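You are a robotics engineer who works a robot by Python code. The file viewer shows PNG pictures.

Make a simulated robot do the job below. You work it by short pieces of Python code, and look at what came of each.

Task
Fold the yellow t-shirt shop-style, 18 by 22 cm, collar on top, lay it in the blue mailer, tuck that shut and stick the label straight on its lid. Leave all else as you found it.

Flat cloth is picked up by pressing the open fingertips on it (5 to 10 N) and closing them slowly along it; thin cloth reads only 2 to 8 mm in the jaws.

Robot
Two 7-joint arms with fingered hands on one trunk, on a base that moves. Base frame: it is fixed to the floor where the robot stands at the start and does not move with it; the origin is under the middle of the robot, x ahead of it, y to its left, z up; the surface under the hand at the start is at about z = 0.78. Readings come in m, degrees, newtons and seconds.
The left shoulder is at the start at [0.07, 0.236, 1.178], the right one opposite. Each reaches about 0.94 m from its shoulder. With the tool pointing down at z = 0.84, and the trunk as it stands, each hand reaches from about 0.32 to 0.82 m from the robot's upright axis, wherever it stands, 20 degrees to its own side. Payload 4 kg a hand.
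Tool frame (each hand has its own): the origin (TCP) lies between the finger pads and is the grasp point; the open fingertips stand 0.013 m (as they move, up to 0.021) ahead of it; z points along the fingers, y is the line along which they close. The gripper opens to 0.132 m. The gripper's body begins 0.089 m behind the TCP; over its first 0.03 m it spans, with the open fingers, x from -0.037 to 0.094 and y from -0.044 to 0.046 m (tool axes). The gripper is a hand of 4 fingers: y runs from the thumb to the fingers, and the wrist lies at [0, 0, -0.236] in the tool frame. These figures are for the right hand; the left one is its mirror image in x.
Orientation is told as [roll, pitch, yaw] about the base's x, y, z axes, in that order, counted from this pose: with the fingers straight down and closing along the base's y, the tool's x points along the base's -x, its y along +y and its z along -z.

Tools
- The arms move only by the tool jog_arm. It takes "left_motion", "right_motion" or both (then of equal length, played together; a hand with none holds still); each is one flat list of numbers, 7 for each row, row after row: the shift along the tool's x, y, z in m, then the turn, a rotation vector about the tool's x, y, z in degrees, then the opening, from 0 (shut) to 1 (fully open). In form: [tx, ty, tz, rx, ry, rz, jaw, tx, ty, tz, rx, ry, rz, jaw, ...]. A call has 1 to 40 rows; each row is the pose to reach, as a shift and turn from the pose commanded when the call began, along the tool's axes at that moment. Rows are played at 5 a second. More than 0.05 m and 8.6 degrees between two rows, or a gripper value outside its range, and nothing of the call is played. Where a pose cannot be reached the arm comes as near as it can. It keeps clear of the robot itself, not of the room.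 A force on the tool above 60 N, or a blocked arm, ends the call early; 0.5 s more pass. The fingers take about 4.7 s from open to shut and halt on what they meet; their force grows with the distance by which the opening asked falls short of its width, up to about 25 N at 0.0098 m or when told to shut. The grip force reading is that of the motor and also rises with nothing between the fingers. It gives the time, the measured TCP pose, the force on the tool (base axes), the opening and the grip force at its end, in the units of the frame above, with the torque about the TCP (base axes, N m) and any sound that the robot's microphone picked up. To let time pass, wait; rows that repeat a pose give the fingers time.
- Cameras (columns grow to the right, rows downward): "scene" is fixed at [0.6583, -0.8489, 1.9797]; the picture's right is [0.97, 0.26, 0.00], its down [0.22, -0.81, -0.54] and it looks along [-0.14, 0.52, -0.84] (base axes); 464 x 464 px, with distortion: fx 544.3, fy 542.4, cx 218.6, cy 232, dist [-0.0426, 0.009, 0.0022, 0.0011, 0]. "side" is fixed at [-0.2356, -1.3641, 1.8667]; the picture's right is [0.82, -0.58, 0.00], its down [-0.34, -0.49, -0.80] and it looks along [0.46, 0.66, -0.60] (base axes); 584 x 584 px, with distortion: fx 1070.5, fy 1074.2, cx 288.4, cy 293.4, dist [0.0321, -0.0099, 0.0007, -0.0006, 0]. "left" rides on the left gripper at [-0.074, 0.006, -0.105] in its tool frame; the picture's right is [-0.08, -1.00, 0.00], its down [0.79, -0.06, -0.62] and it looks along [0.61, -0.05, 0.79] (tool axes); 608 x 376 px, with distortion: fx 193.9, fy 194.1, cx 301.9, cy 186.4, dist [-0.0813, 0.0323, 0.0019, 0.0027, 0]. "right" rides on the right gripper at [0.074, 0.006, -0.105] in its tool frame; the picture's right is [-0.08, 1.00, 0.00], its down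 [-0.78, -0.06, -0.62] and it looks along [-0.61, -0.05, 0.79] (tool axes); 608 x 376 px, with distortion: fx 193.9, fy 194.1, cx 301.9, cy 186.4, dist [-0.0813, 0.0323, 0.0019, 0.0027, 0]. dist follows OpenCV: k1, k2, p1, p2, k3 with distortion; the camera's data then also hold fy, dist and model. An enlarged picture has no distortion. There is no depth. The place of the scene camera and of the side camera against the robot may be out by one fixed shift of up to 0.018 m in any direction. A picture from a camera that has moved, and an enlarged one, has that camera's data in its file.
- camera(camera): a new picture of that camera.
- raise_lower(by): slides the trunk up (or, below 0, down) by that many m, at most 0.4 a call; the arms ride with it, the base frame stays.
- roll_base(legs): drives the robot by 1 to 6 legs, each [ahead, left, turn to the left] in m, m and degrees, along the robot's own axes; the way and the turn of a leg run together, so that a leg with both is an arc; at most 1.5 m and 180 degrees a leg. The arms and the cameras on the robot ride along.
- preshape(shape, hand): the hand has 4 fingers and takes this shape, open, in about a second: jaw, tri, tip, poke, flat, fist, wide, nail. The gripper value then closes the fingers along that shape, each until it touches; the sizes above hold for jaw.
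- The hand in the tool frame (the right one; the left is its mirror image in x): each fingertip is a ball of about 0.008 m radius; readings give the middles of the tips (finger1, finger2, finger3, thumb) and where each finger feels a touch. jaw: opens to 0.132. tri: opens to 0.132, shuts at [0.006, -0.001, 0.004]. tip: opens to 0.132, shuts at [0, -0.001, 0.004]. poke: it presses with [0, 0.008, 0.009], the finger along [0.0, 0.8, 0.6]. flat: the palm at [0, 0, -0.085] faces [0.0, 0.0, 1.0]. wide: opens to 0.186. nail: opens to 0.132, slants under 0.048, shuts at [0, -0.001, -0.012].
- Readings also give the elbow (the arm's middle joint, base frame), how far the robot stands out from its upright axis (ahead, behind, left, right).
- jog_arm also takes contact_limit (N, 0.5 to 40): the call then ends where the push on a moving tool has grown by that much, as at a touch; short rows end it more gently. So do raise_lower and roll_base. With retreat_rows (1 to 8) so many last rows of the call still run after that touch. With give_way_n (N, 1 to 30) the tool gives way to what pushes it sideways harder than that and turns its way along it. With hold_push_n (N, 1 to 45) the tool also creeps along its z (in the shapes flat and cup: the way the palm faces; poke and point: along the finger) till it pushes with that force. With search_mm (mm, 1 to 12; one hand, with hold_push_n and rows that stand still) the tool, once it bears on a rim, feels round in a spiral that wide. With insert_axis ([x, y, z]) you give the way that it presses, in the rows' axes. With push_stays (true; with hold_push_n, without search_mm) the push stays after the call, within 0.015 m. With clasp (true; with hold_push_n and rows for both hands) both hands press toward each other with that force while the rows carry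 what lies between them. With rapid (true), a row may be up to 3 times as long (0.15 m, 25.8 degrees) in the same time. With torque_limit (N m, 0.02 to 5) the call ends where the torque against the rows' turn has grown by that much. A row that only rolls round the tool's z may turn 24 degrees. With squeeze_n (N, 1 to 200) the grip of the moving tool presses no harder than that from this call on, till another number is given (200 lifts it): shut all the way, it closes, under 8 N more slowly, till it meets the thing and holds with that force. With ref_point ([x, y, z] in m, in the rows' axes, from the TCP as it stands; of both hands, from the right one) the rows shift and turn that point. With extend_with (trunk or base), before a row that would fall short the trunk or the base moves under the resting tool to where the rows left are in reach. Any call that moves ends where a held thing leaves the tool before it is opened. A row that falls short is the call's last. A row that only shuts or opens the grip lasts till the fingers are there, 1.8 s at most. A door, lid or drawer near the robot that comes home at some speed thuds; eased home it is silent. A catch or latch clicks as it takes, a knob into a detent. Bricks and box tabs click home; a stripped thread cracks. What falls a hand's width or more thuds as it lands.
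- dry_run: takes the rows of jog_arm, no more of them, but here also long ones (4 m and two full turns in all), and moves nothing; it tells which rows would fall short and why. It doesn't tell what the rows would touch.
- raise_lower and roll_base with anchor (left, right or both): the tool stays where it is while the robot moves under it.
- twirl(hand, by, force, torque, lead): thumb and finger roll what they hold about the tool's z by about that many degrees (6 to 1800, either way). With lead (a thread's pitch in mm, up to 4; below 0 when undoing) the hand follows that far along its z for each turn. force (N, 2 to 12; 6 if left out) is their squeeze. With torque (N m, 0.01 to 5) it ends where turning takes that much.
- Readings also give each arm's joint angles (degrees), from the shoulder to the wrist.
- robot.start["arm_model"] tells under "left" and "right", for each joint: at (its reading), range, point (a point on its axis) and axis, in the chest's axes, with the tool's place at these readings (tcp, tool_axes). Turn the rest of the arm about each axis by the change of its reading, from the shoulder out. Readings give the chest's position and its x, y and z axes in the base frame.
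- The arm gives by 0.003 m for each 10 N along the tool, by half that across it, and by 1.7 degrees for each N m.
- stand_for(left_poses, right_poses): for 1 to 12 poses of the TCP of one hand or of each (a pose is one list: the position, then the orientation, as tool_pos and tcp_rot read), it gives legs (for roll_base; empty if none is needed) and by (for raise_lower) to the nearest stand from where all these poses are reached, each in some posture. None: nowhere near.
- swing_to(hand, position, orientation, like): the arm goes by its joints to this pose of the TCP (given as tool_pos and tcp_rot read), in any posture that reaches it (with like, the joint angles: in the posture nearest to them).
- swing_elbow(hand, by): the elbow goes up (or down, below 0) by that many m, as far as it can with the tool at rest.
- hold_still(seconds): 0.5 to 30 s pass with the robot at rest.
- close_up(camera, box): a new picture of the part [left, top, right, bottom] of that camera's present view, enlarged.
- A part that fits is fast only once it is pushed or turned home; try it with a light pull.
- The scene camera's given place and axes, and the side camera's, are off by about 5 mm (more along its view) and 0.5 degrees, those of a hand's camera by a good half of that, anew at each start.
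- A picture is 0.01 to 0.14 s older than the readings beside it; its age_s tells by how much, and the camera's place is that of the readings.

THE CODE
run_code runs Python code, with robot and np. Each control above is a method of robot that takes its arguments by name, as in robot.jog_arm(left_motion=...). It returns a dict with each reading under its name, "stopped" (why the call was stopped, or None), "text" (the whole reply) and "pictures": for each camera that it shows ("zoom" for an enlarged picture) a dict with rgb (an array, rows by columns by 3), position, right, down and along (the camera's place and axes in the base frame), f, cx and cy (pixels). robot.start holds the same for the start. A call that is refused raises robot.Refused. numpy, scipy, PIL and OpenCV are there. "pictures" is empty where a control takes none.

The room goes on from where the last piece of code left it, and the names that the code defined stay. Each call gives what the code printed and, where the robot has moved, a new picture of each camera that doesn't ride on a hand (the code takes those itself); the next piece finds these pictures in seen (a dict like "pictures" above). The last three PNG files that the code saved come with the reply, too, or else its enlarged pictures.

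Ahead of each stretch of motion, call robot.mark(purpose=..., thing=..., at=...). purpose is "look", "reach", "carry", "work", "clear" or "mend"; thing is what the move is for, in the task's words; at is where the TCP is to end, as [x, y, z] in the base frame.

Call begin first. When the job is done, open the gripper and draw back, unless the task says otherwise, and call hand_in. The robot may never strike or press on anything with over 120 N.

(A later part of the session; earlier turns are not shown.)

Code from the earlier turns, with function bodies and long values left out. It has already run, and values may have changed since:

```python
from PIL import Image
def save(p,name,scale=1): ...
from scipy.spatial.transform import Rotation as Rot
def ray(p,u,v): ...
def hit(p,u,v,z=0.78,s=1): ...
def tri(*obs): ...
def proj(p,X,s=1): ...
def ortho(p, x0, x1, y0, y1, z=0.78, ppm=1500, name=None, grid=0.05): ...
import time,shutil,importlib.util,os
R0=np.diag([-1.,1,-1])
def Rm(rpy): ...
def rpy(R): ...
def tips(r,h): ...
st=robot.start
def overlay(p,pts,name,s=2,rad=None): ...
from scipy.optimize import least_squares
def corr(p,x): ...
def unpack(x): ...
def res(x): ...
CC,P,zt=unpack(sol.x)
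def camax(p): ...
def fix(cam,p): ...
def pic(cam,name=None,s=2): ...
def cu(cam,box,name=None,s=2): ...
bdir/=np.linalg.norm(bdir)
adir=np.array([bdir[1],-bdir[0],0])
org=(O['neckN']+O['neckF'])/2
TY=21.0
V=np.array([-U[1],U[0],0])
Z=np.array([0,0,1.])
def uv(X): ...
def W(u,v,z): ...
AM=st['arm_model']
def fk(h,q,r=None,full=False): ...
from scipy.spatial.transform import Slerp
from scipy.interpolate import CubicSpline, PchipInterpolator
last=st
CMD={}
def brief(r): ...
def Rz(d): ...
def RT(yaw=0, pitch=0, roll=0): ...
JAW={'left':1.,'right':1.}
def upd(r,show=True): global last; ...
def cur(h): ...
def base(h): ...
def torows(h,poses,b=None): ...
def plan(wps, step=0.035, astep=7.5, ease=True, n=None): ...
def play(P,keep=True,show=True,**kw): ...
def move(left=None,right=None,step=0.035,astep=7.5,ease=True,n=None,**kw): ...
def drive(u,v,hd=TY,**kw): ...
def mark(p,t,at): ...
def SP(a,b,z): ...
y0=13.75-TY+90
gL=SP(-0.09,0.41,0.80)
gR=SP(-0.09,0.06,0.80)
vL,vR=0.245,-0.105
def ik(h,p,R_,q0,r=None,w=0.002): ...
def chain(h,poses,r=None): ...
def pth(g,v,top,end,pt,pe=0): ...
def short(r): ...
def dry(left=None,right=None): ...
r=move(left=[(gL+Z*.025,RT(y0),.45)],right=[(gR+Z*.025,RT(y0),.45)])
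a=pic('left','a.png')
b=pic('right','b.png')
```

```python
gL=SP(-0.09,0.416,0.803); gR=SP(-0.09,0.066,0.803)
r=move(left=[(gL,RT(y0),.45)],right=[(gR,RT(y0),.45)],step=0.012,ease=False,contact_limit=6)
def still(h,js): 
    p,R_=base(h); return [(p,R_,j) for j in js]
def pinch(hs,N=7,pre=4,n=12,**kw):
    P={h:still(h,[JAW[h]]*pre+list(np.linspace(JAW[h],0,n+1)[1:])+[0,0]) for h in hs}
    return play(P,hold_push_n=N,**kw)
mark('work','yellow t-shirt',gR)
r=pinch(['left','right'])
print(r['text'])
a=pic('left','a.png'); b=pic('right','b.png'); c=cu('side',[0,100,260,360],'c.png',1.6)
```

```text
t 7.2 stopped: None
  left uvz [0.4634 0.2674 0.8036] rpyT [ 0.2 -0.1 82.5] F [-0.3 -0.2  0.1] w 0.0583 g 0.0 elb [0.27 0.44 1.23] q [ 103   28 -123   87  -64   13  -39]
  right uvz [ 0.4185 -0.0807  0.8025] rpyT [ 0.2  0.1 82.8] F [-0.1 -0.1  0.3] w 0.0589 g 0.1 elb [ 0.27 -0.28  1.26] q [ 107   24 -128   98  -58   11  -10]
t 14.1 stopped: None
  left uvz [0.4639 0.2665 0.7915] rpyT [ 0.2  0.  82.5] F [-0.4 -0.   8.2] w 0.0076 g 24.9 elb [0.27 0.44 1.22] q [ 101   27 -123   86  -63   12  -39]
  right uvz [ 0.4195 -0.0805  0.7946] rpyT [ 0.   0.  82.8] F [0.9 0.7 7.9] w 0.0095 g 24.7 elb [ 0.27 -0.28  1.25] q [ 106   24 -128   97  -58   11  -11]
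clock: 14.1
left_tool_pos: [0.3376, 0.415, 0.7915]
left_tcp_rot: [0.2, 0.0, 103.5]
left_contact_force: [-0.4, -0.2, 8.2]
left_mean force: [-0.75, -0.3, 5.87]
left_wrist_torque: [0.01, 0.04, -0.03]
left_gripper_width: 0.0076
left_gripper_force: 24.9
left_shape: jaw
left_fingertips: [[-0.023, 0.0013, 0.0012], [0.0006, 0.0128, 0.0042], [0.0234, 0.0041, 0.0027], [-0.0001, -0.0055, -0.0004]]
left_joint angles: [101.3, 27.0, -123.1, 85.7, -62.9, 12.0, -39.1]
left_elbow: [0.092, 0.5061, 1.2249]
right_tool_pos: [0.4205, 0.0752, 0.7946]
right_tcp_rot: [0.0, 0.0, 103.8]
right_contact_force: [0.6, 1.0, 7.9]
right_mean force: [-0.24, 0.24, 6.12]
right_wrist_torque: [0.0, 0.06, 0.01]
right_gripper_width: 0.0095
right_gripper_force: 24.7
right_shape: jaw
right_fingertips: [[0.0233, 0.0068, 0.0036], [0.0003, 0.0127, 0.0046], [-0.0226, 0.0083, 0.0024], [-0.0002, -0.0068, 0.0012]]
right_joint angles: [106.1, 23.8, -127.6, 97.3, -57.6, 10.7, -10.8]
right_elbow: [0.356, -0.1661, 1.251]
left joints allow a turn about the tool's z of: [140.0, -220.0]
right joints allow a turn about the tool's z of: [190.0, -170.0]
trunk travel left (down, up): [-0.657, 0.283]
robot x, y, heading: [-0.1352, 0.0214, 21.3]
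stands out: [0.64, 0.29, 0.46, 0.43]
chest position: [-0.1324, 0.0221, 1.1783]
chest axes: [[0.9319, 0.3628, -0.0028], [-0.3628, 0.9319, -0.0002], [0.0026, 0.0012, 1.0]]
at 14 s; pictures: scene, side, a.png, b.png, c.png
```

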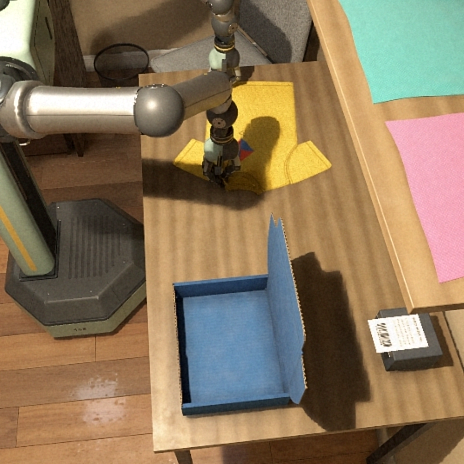

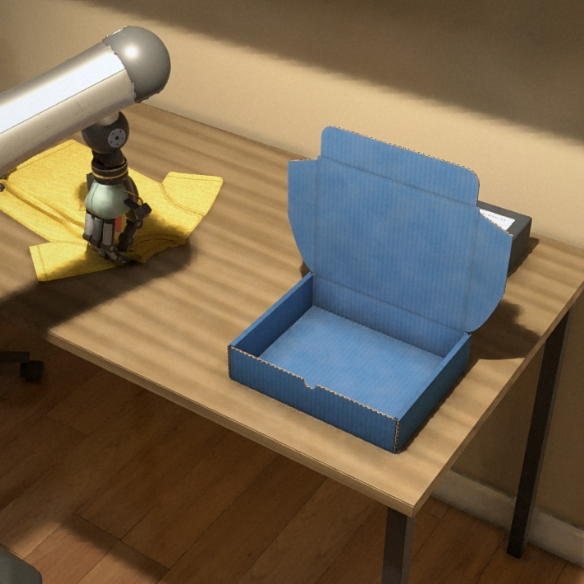

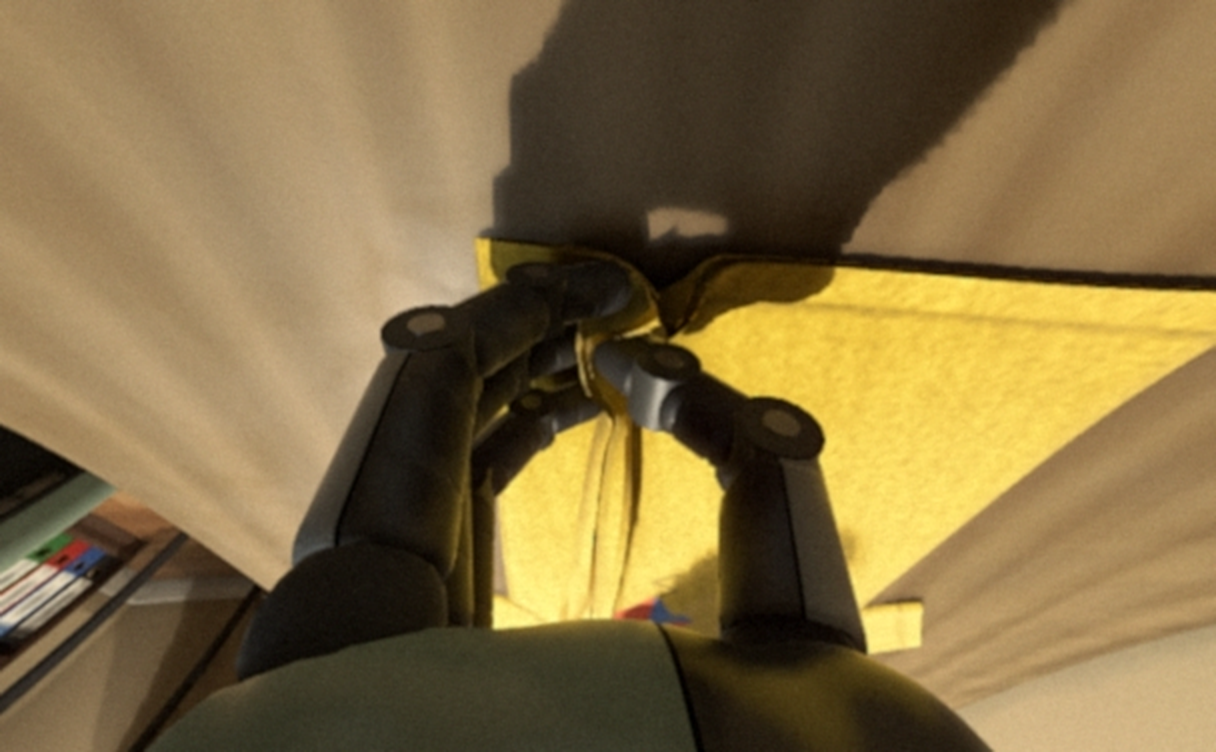

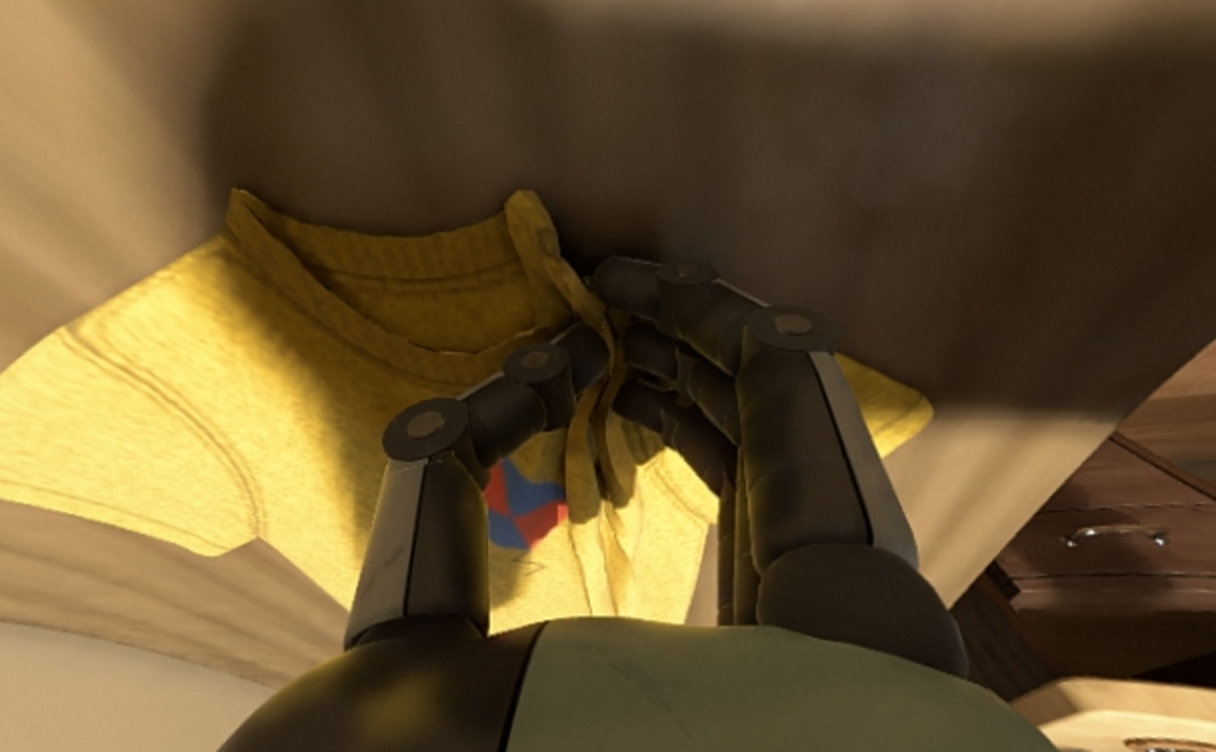

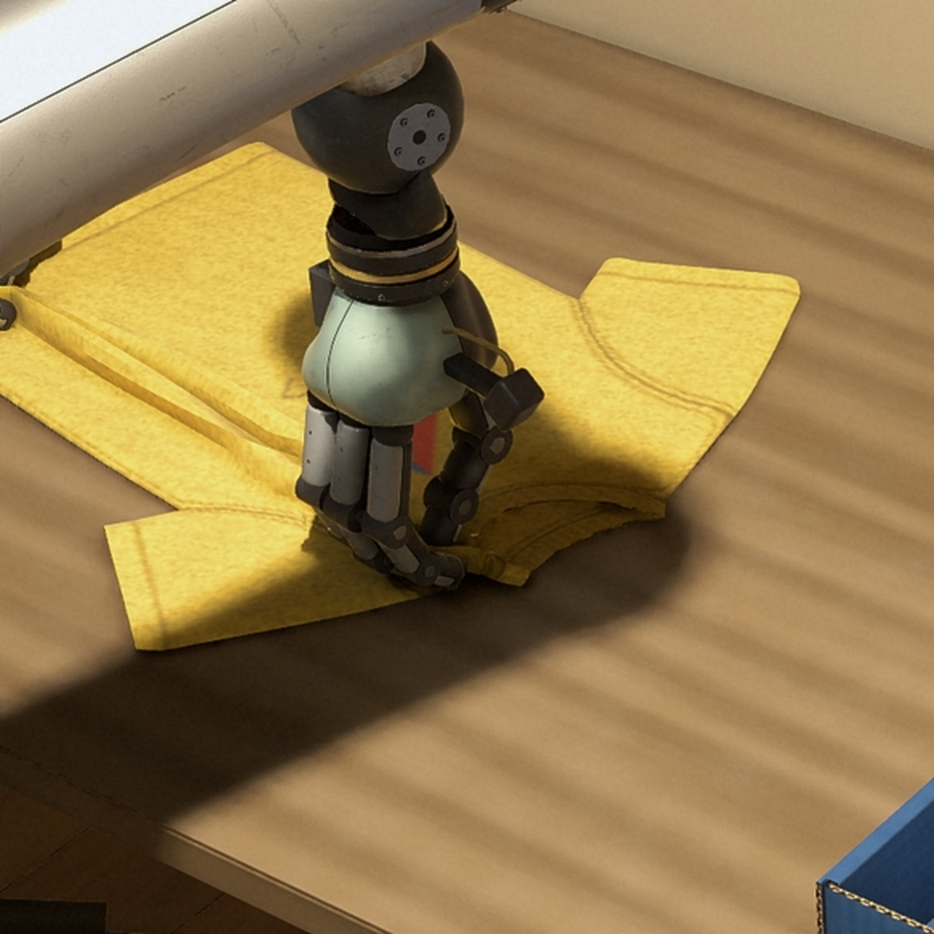

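```python
pL,pR=uv(cur('left')[0]),uv(cur('right')[0]); gap=np.linalg.norm((pL-pR)[:2]); print(gap)
def two(u,v,z,yaw,gap,pitch=0,j=0):
    d=Rz(yaw)@V*gap/2; c=W(u,v,z)
    return (c+d,RT(90+yaw,pitch),j),(c-d,RT(90+yaw,pitch),j)
def move2(lst,**kw): return move(left=[x[0] for x in lst],right=[x[1] for x in lst],**kw)
m=(pL+pR)/2
mark('work','yellow t-shirt',two(0.265,0.075,1.12,0,gap)[1][0])
r=move2([two(m[0],m[1],0.83,-7.2,gap),two(m[0]-0.025,m[1]-0.004,0.96,-5,gap)],step=0.028)
a=pic('left','a.png'); b=pic('right','b.png'); c=cu('side',[0,30,290,320],'c.png',1.6)
```

```text
0.34976627910649133
t 16.4 stopped: None
  left uvz [0.4308 0.2636 0.9563] rpyT [-0.   0.1 85.4] F [-0.4 -1.5 -0.4] w 0.0032 g 25.0 elb [0.22 0.46 1.33] q [ 122   31 -122   99  -72   25  -31]
  right uvz [ 0.4009 -0.0854  0.9568] rpyT [-0.1 -0.1 84.8] F [ 0.   1.8 -0.4] w 0.0057 g 25.0 elb [ 0.22 -0.31  1.34] q [ 124   29 -121  106  -69   25  -11]
at 17 s; pictures: scene, side, a.png, b.png, c.png
```

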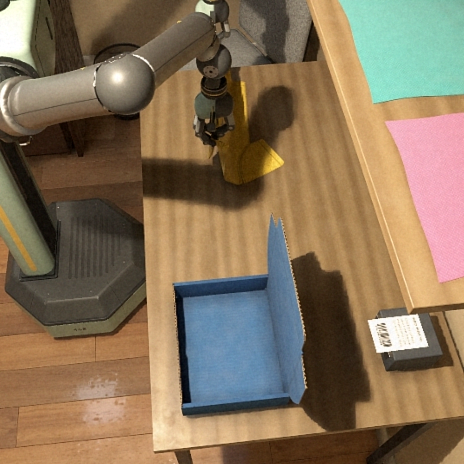

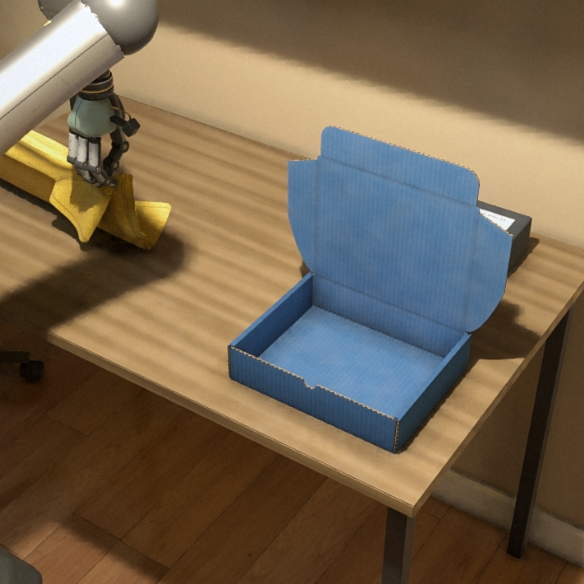

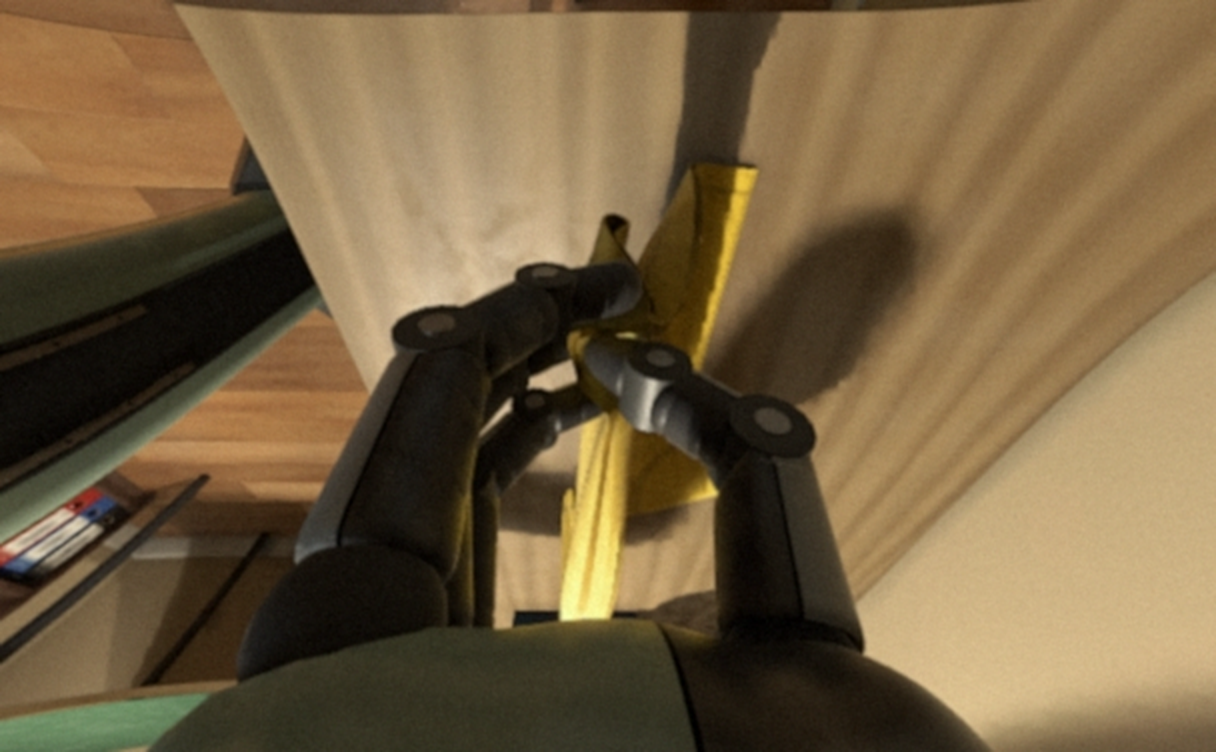

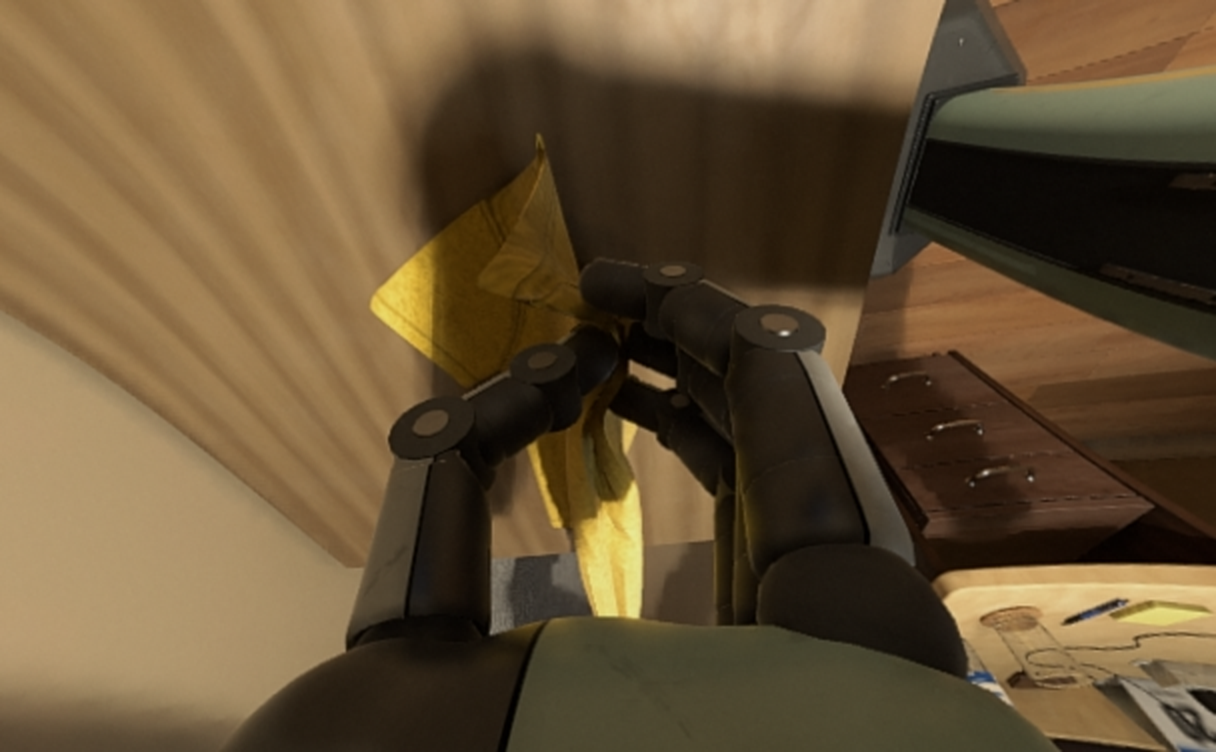

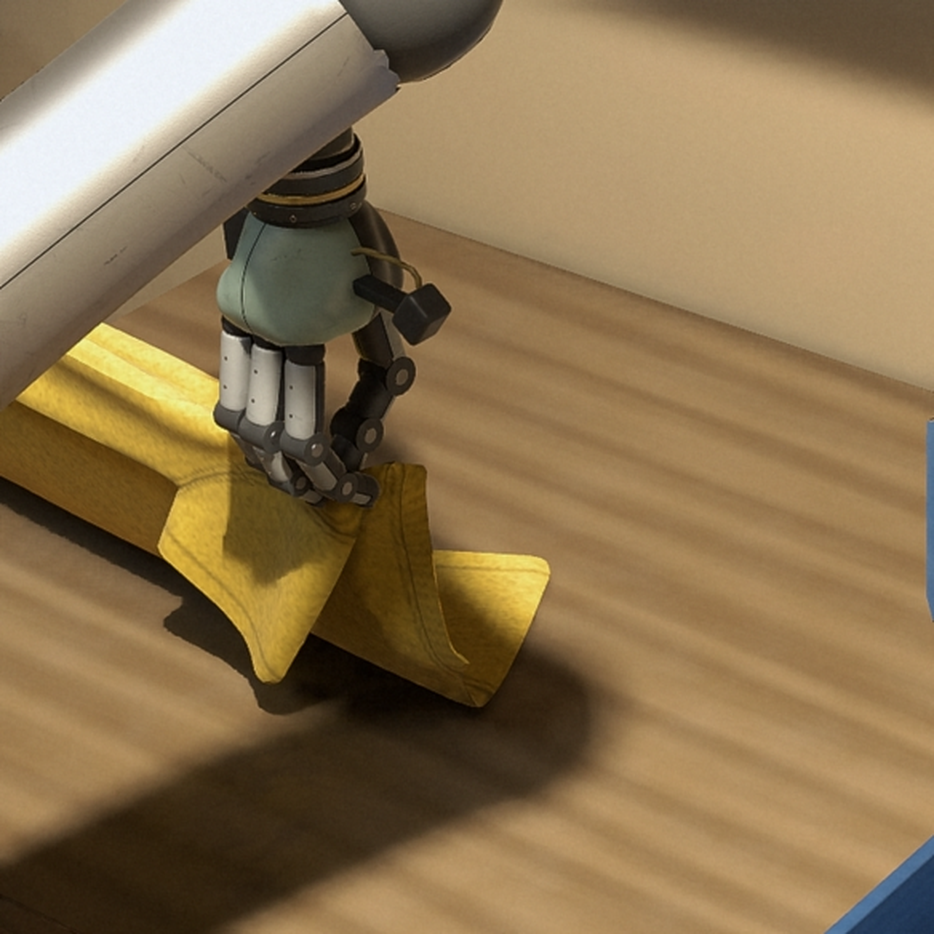

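```python
gap=0.347
r=move2([two(0.34,0.08,1.04,-2.5,gap),two(0.27,0.075,1.11,0,gap)],step=0.03)
a=pic('left','a.png'); b=pic('right','b.png'); c=cu('side',[0,0,330,330],'c.png',1.6)
```

```text
t 19.3 stopped: None
  left uvz [0.2683 0.2479 1.1059] rpyT [-0.3 -0.1 90.3] F [-0.4 -1.1 -0.3] w 0.0019 g 24.7 elb [0.1  0.5  1.43] q [ 152   38 -117  126  -74   46   -7]
  right uvz [ 0.2696 -0.099   1.107 ] rpyT [-0.2 -0.3 90. ] F [ 0.   1.2 -0.3] w 0.0054 g 25.0 elb [ 0.1  -0.35  1.43] q [ 152   37 -116  126  -73   46   -5]
at 20 s; pictures: scene, side, a.png, b.png, c.png
```

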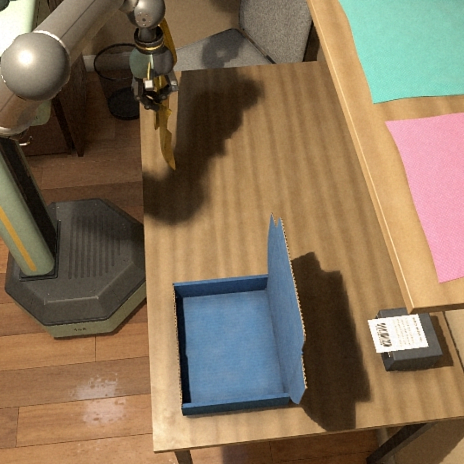

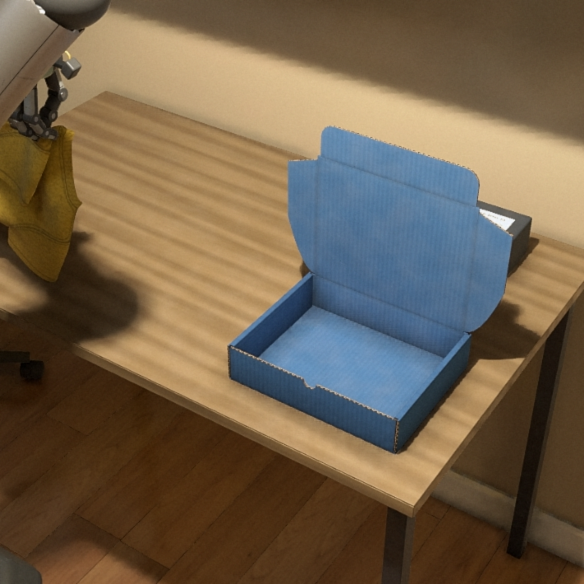

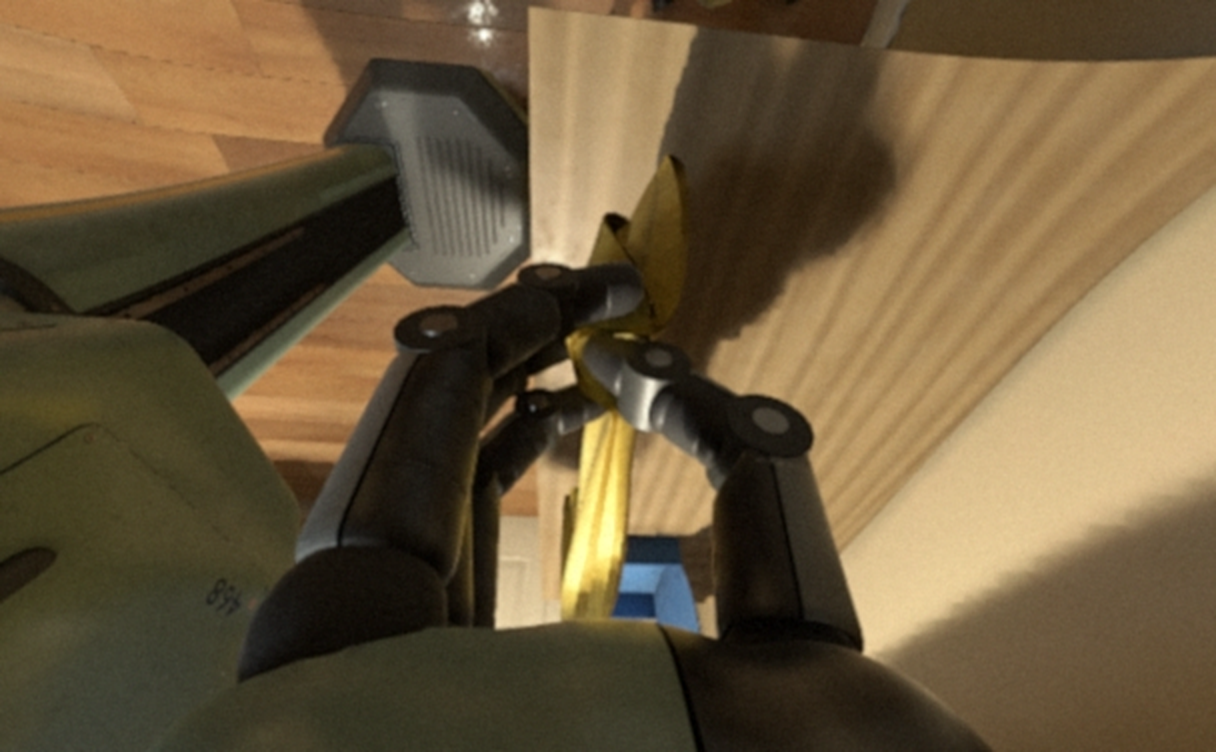

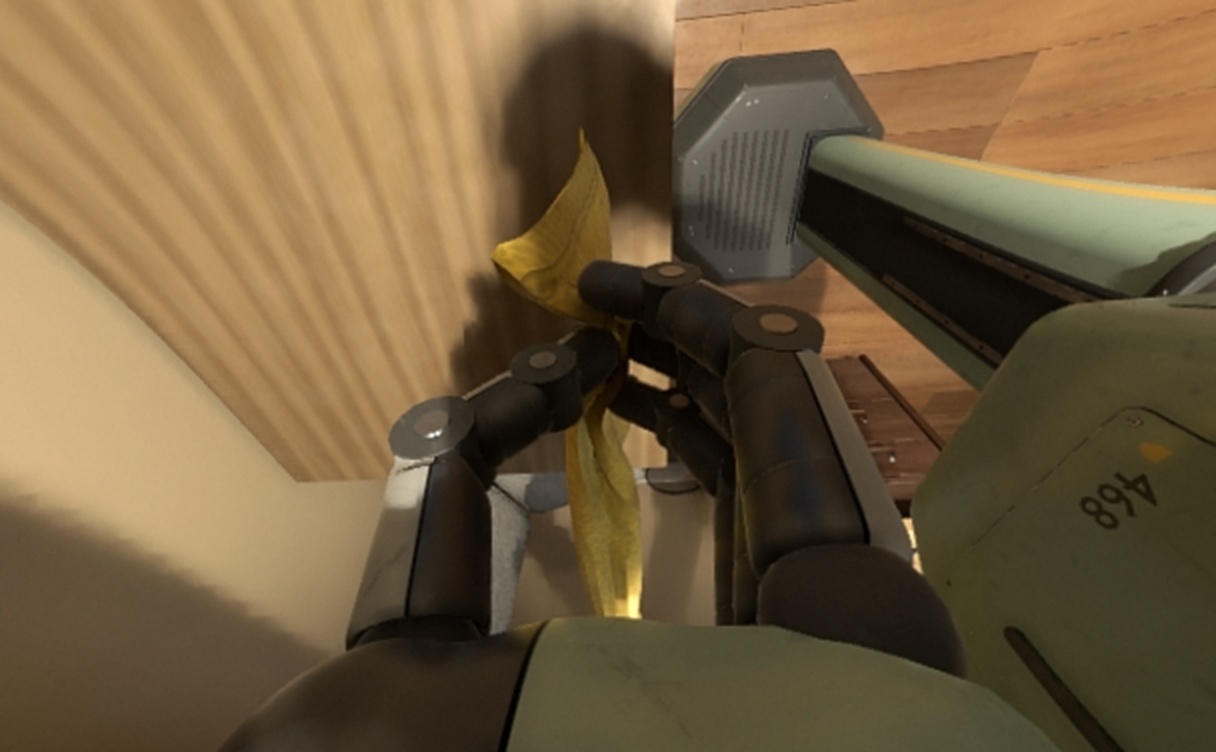

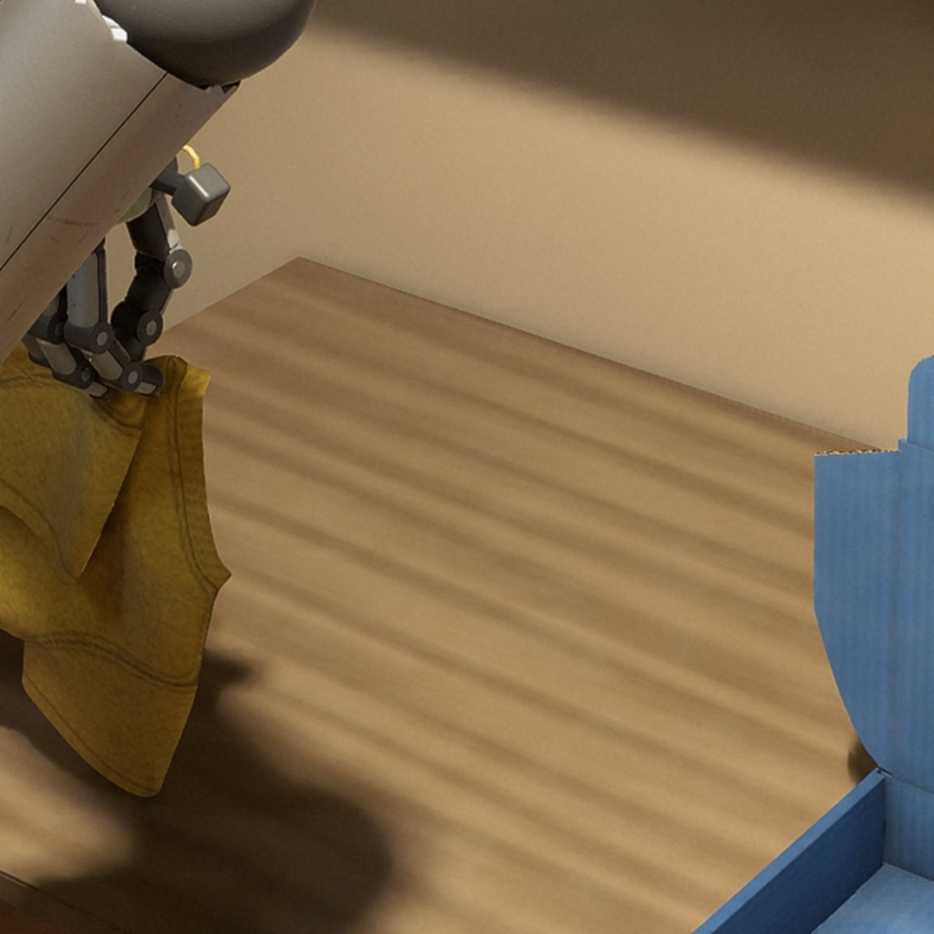

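```python
d=cu('scene',[115,70,225,180],'d.png',2)
for X,e in [tri((fix('scene',seen['scene']),175,169,1),(c,152,797,1.6))]: print(uv(X),e)
print(uv(hit(c,152,797,0.782,1.6)))
```

```text
[ 0.2936 -0.049   0.7919] [0.0005, 0.0005]
[ 0.3027 -0.0392  0.782 ]
at 20 s; pictures: d.png
```

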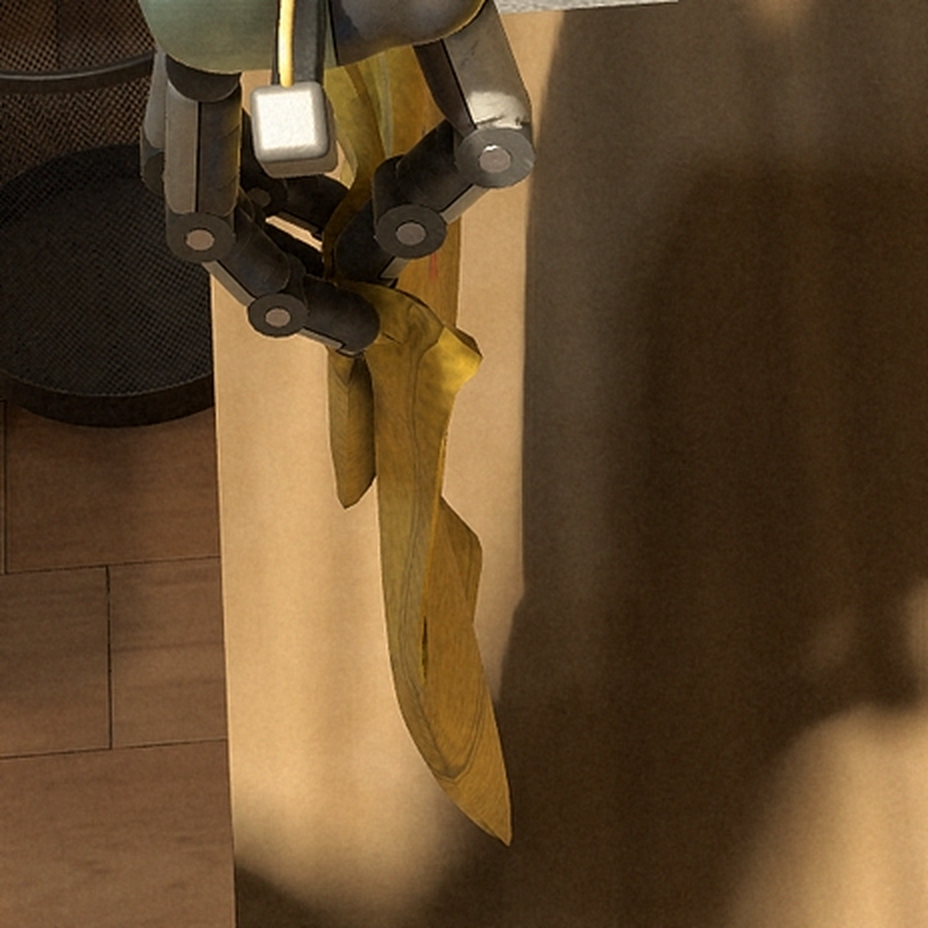

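```python
mark('work','yellow t-shirt',two(0.655,0.075,0.80,0,gap)[1][0])
r=move2([two(0.285,0.075,1.092,0,gap)],step=0.012,ease=False)
r=drive(-0.055,0.07)
path=[two(0.41,0.075,1.045,0,gap),two(0.53,0.075,0.925,0,gap),two(0.63,0.075,0.825,0,gap),two(0.655,0.075,0.804,0,gap)]
d=dry([x[0] for x in path],[x[1] for x in path])
if 'every row' in d['text']:
    r=move2(path,step=0.028)
a=pic('left','a.png'); b=pic('right','b.png'); c=cu('side',[0,60,300,360],'c.png',1.6)
```

```text
t 21.0 stopped: None
  left uvz [0.284  0.2478 1.0881] rpyT [-0.2 -0.1 90.3] F [-0.4 -0.6 -0.5] w 0.0016 g 25.2 elb [0.11 0.49 1.42] q [ 149   38 -118  125  -73   43   -8]
  right uvz [ 0.2849 -0.0983  1.0883] rpyT [ 0.  -0.2 90. ] F [ 0.1  1.  -0.3] w 0.0054 g 25.1 elb [ 0.12 -0.35  1.42] q [ 149   36 -118  125  -72   43   -6]
t 22.8 stopped: None
  left uvz [0.3483 0.2478 1.0875] rpyT [-0.2 -0.1 90.1] F [ 0.3 -1.5 -0.9] w 0.0016 g 25.5 elb [0.18 0.5  1.42] q [ 149   38 -118  125  -73   43   -8]
  right uvz [ 0.3483 -0.0993  1.0889] rpyT [-0.1 -0.2 89.7] F [ 0.3  1.4 -0.1] w 0.0054 g 24.9 elb [ 0.18 -0.35  1.42] q [ 149   37 -118  125  -72   43   -6]
 base [-0.0537  0.0678  0.    ] 21.2
    every row is in reach
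t 27.7 stopped: None
  left uvz [0.6556 0.2482 0.8041] rpyT [ 0.  -0.1 89.8] F [-0.  -1.2  0.4] w 0.0016 g 24.8 elb [0.36 0.3  1.19] q [  95    3 -134   37  -64   37  -49]
  right uvz [ 0.6556 -0.0982  0.8046] rpyT [ 0.1  0.  90. ] F [-0.1  1.5  0.3] w 0.0054 g 25.0 elb [ 0.36 -0.15  1.19] q [  95    2 -135   37  -64   38  -48]
at 28 s; pictures: scene, side, a.png, b.png, c.png
```

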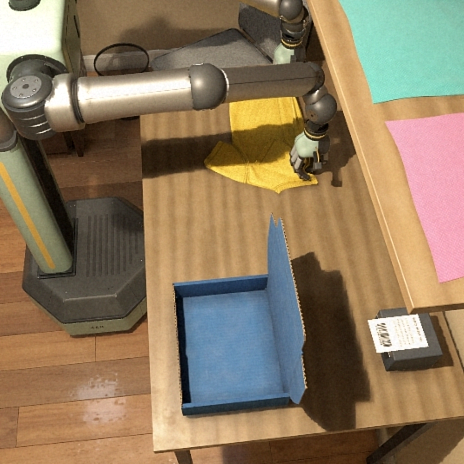

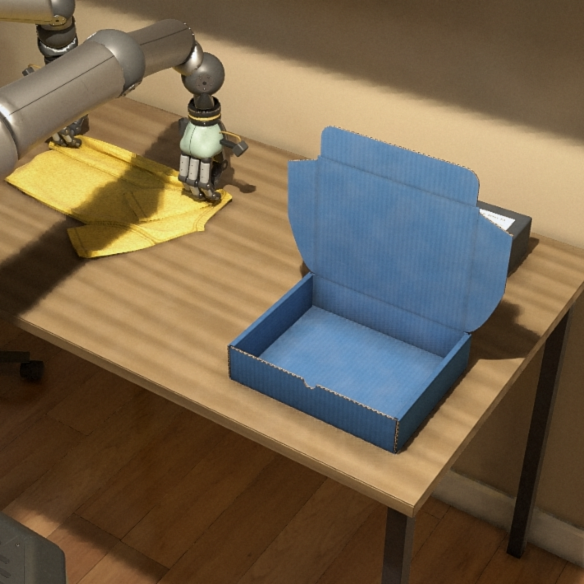

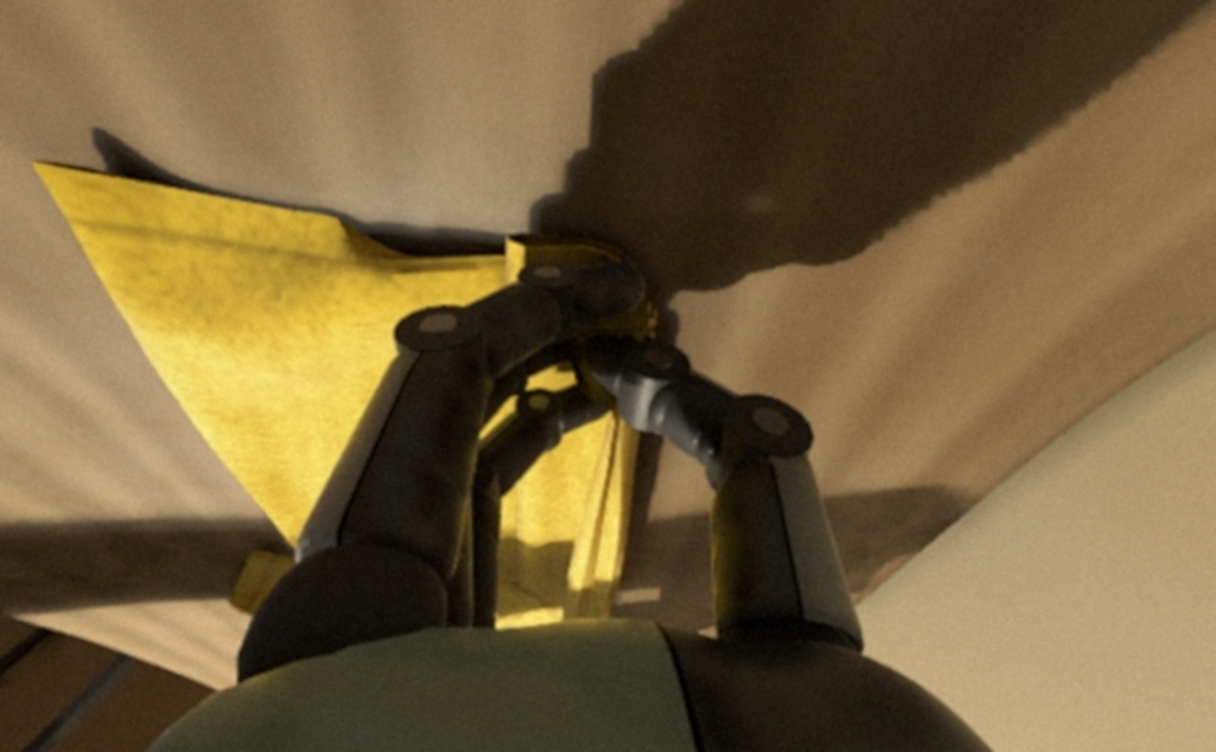

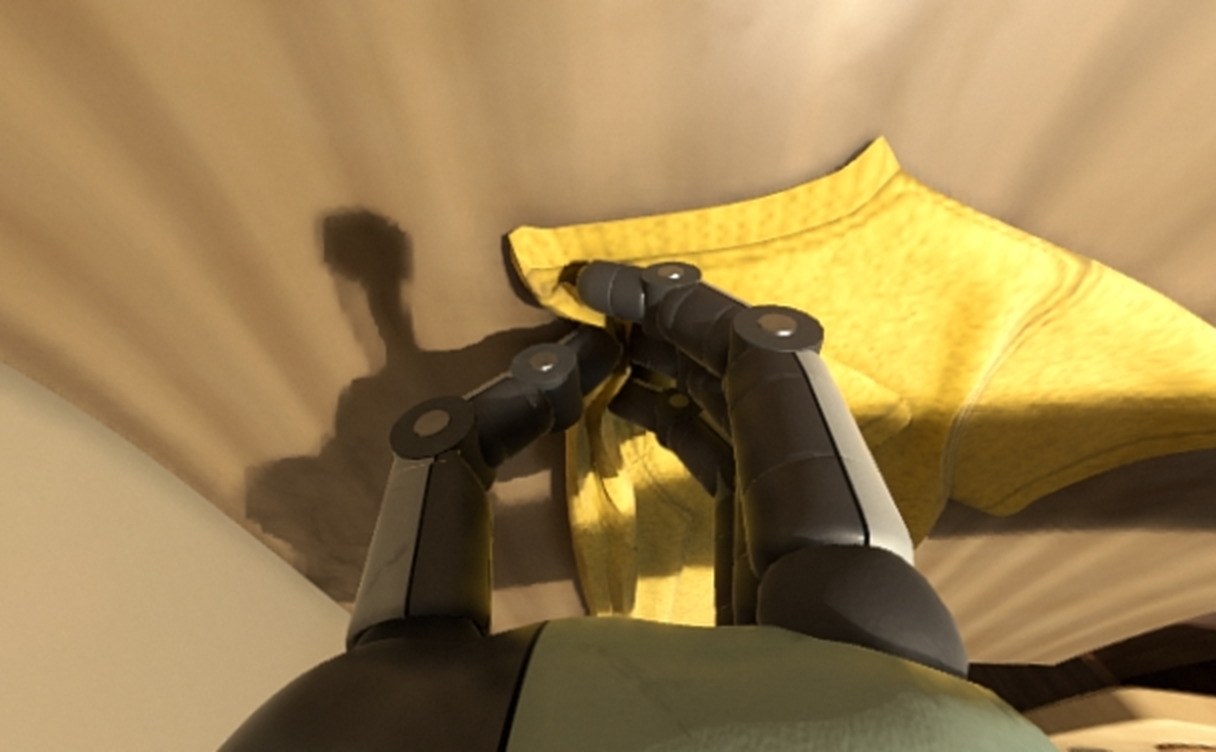

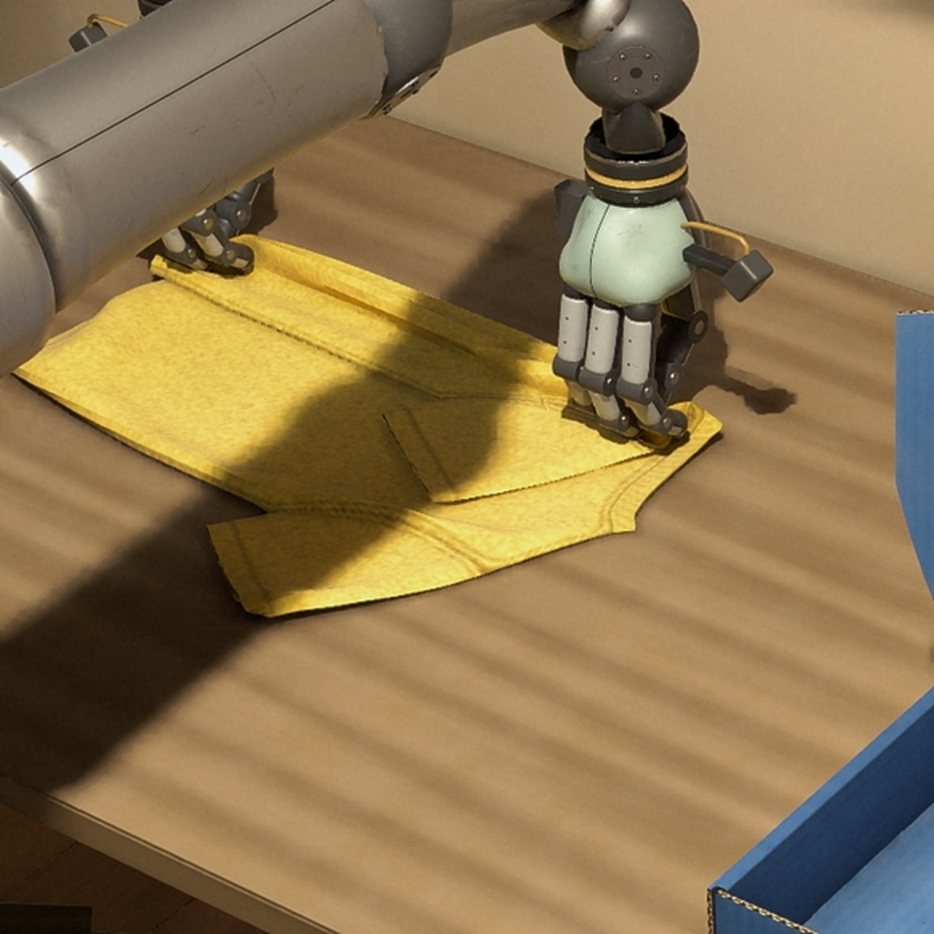

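```python
ZC=0.784
for n,q in dict(tip=(255,617),cuff1=(207,525),pit=(275,512),hem=(14,372),neckN=(635,531),neckF=(722,428),tip2=(432,501),cuff2=(384,415),sh=(505,570)).items(): print(n,uv(hit(c,*q,ZC,1.6)))
print(uv(hit(a,34,161,ZC,2)),uv(hit(b,882,136,ZC,2)),uv(hit(b,509,234,ZC,2)))
mark('clear','yellow t-shirt',W(0.655,-0.098,0.85))
P={}
for h in ('left','right'):
    p,R_=base(h); P[h]=[(p+Z*dz,R_,j) for dz,j in [(0,.08),(0.001,.16),(0.003,.24),(0.008,.3),(0.02,.33),(0.04,.33)]]
r=play(P)
a=pic('left','a.png'); b=pic('right','b.png'); c=cu('side',[0,60,300,360],'c.png',1.6)
```

```text
tip [ 0.3795 -0.0331  0.784 ]
cuff1 [0.4333 0.0535 0.784 ]
pit [0.4659 0.0303 0.784 ]
hem [0.4934 0.2717 0.784 ]
neckN [ 0.5685 -0.1555  0.784 ]
neckF [ 0.6887 -0.1304  0.784 ]
tip2 [ 0.5267 -0.0377  0.784 ]
cuff2 [0.5843 0.0487 0.784 ]
sh [ 0.4946 -0.1188  0.784 ]
[0.4849 0.2879 0.784 ] [ 0.5763 -0.1545  0.784 ] [ 0.6883 -0.1337  0.784 ]
t 30.0 stopped: None
  left uvz [0.6557 0.2485 0.8434] rpyT [-0.1 -0.2 89.9] F [-0.1 -0.2 -0.1] w 0.0427 g 0.2 elb [0.36 0.31 1.21] q [ 100    4 -133   40  -67   38  -50]
  right uvz [ 0.6553 -0.0987  0.8437] rpyT [ 0.1  0.  90. ] F [0.4 0.  0. ] w 0.041 g 0.1 elb [ 0.36 -0.16  1.21] q [ 100    3 -134   40  -67   38  -48]
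at 30 s; pictures: scene, side, a.png, b.png, c.png
```

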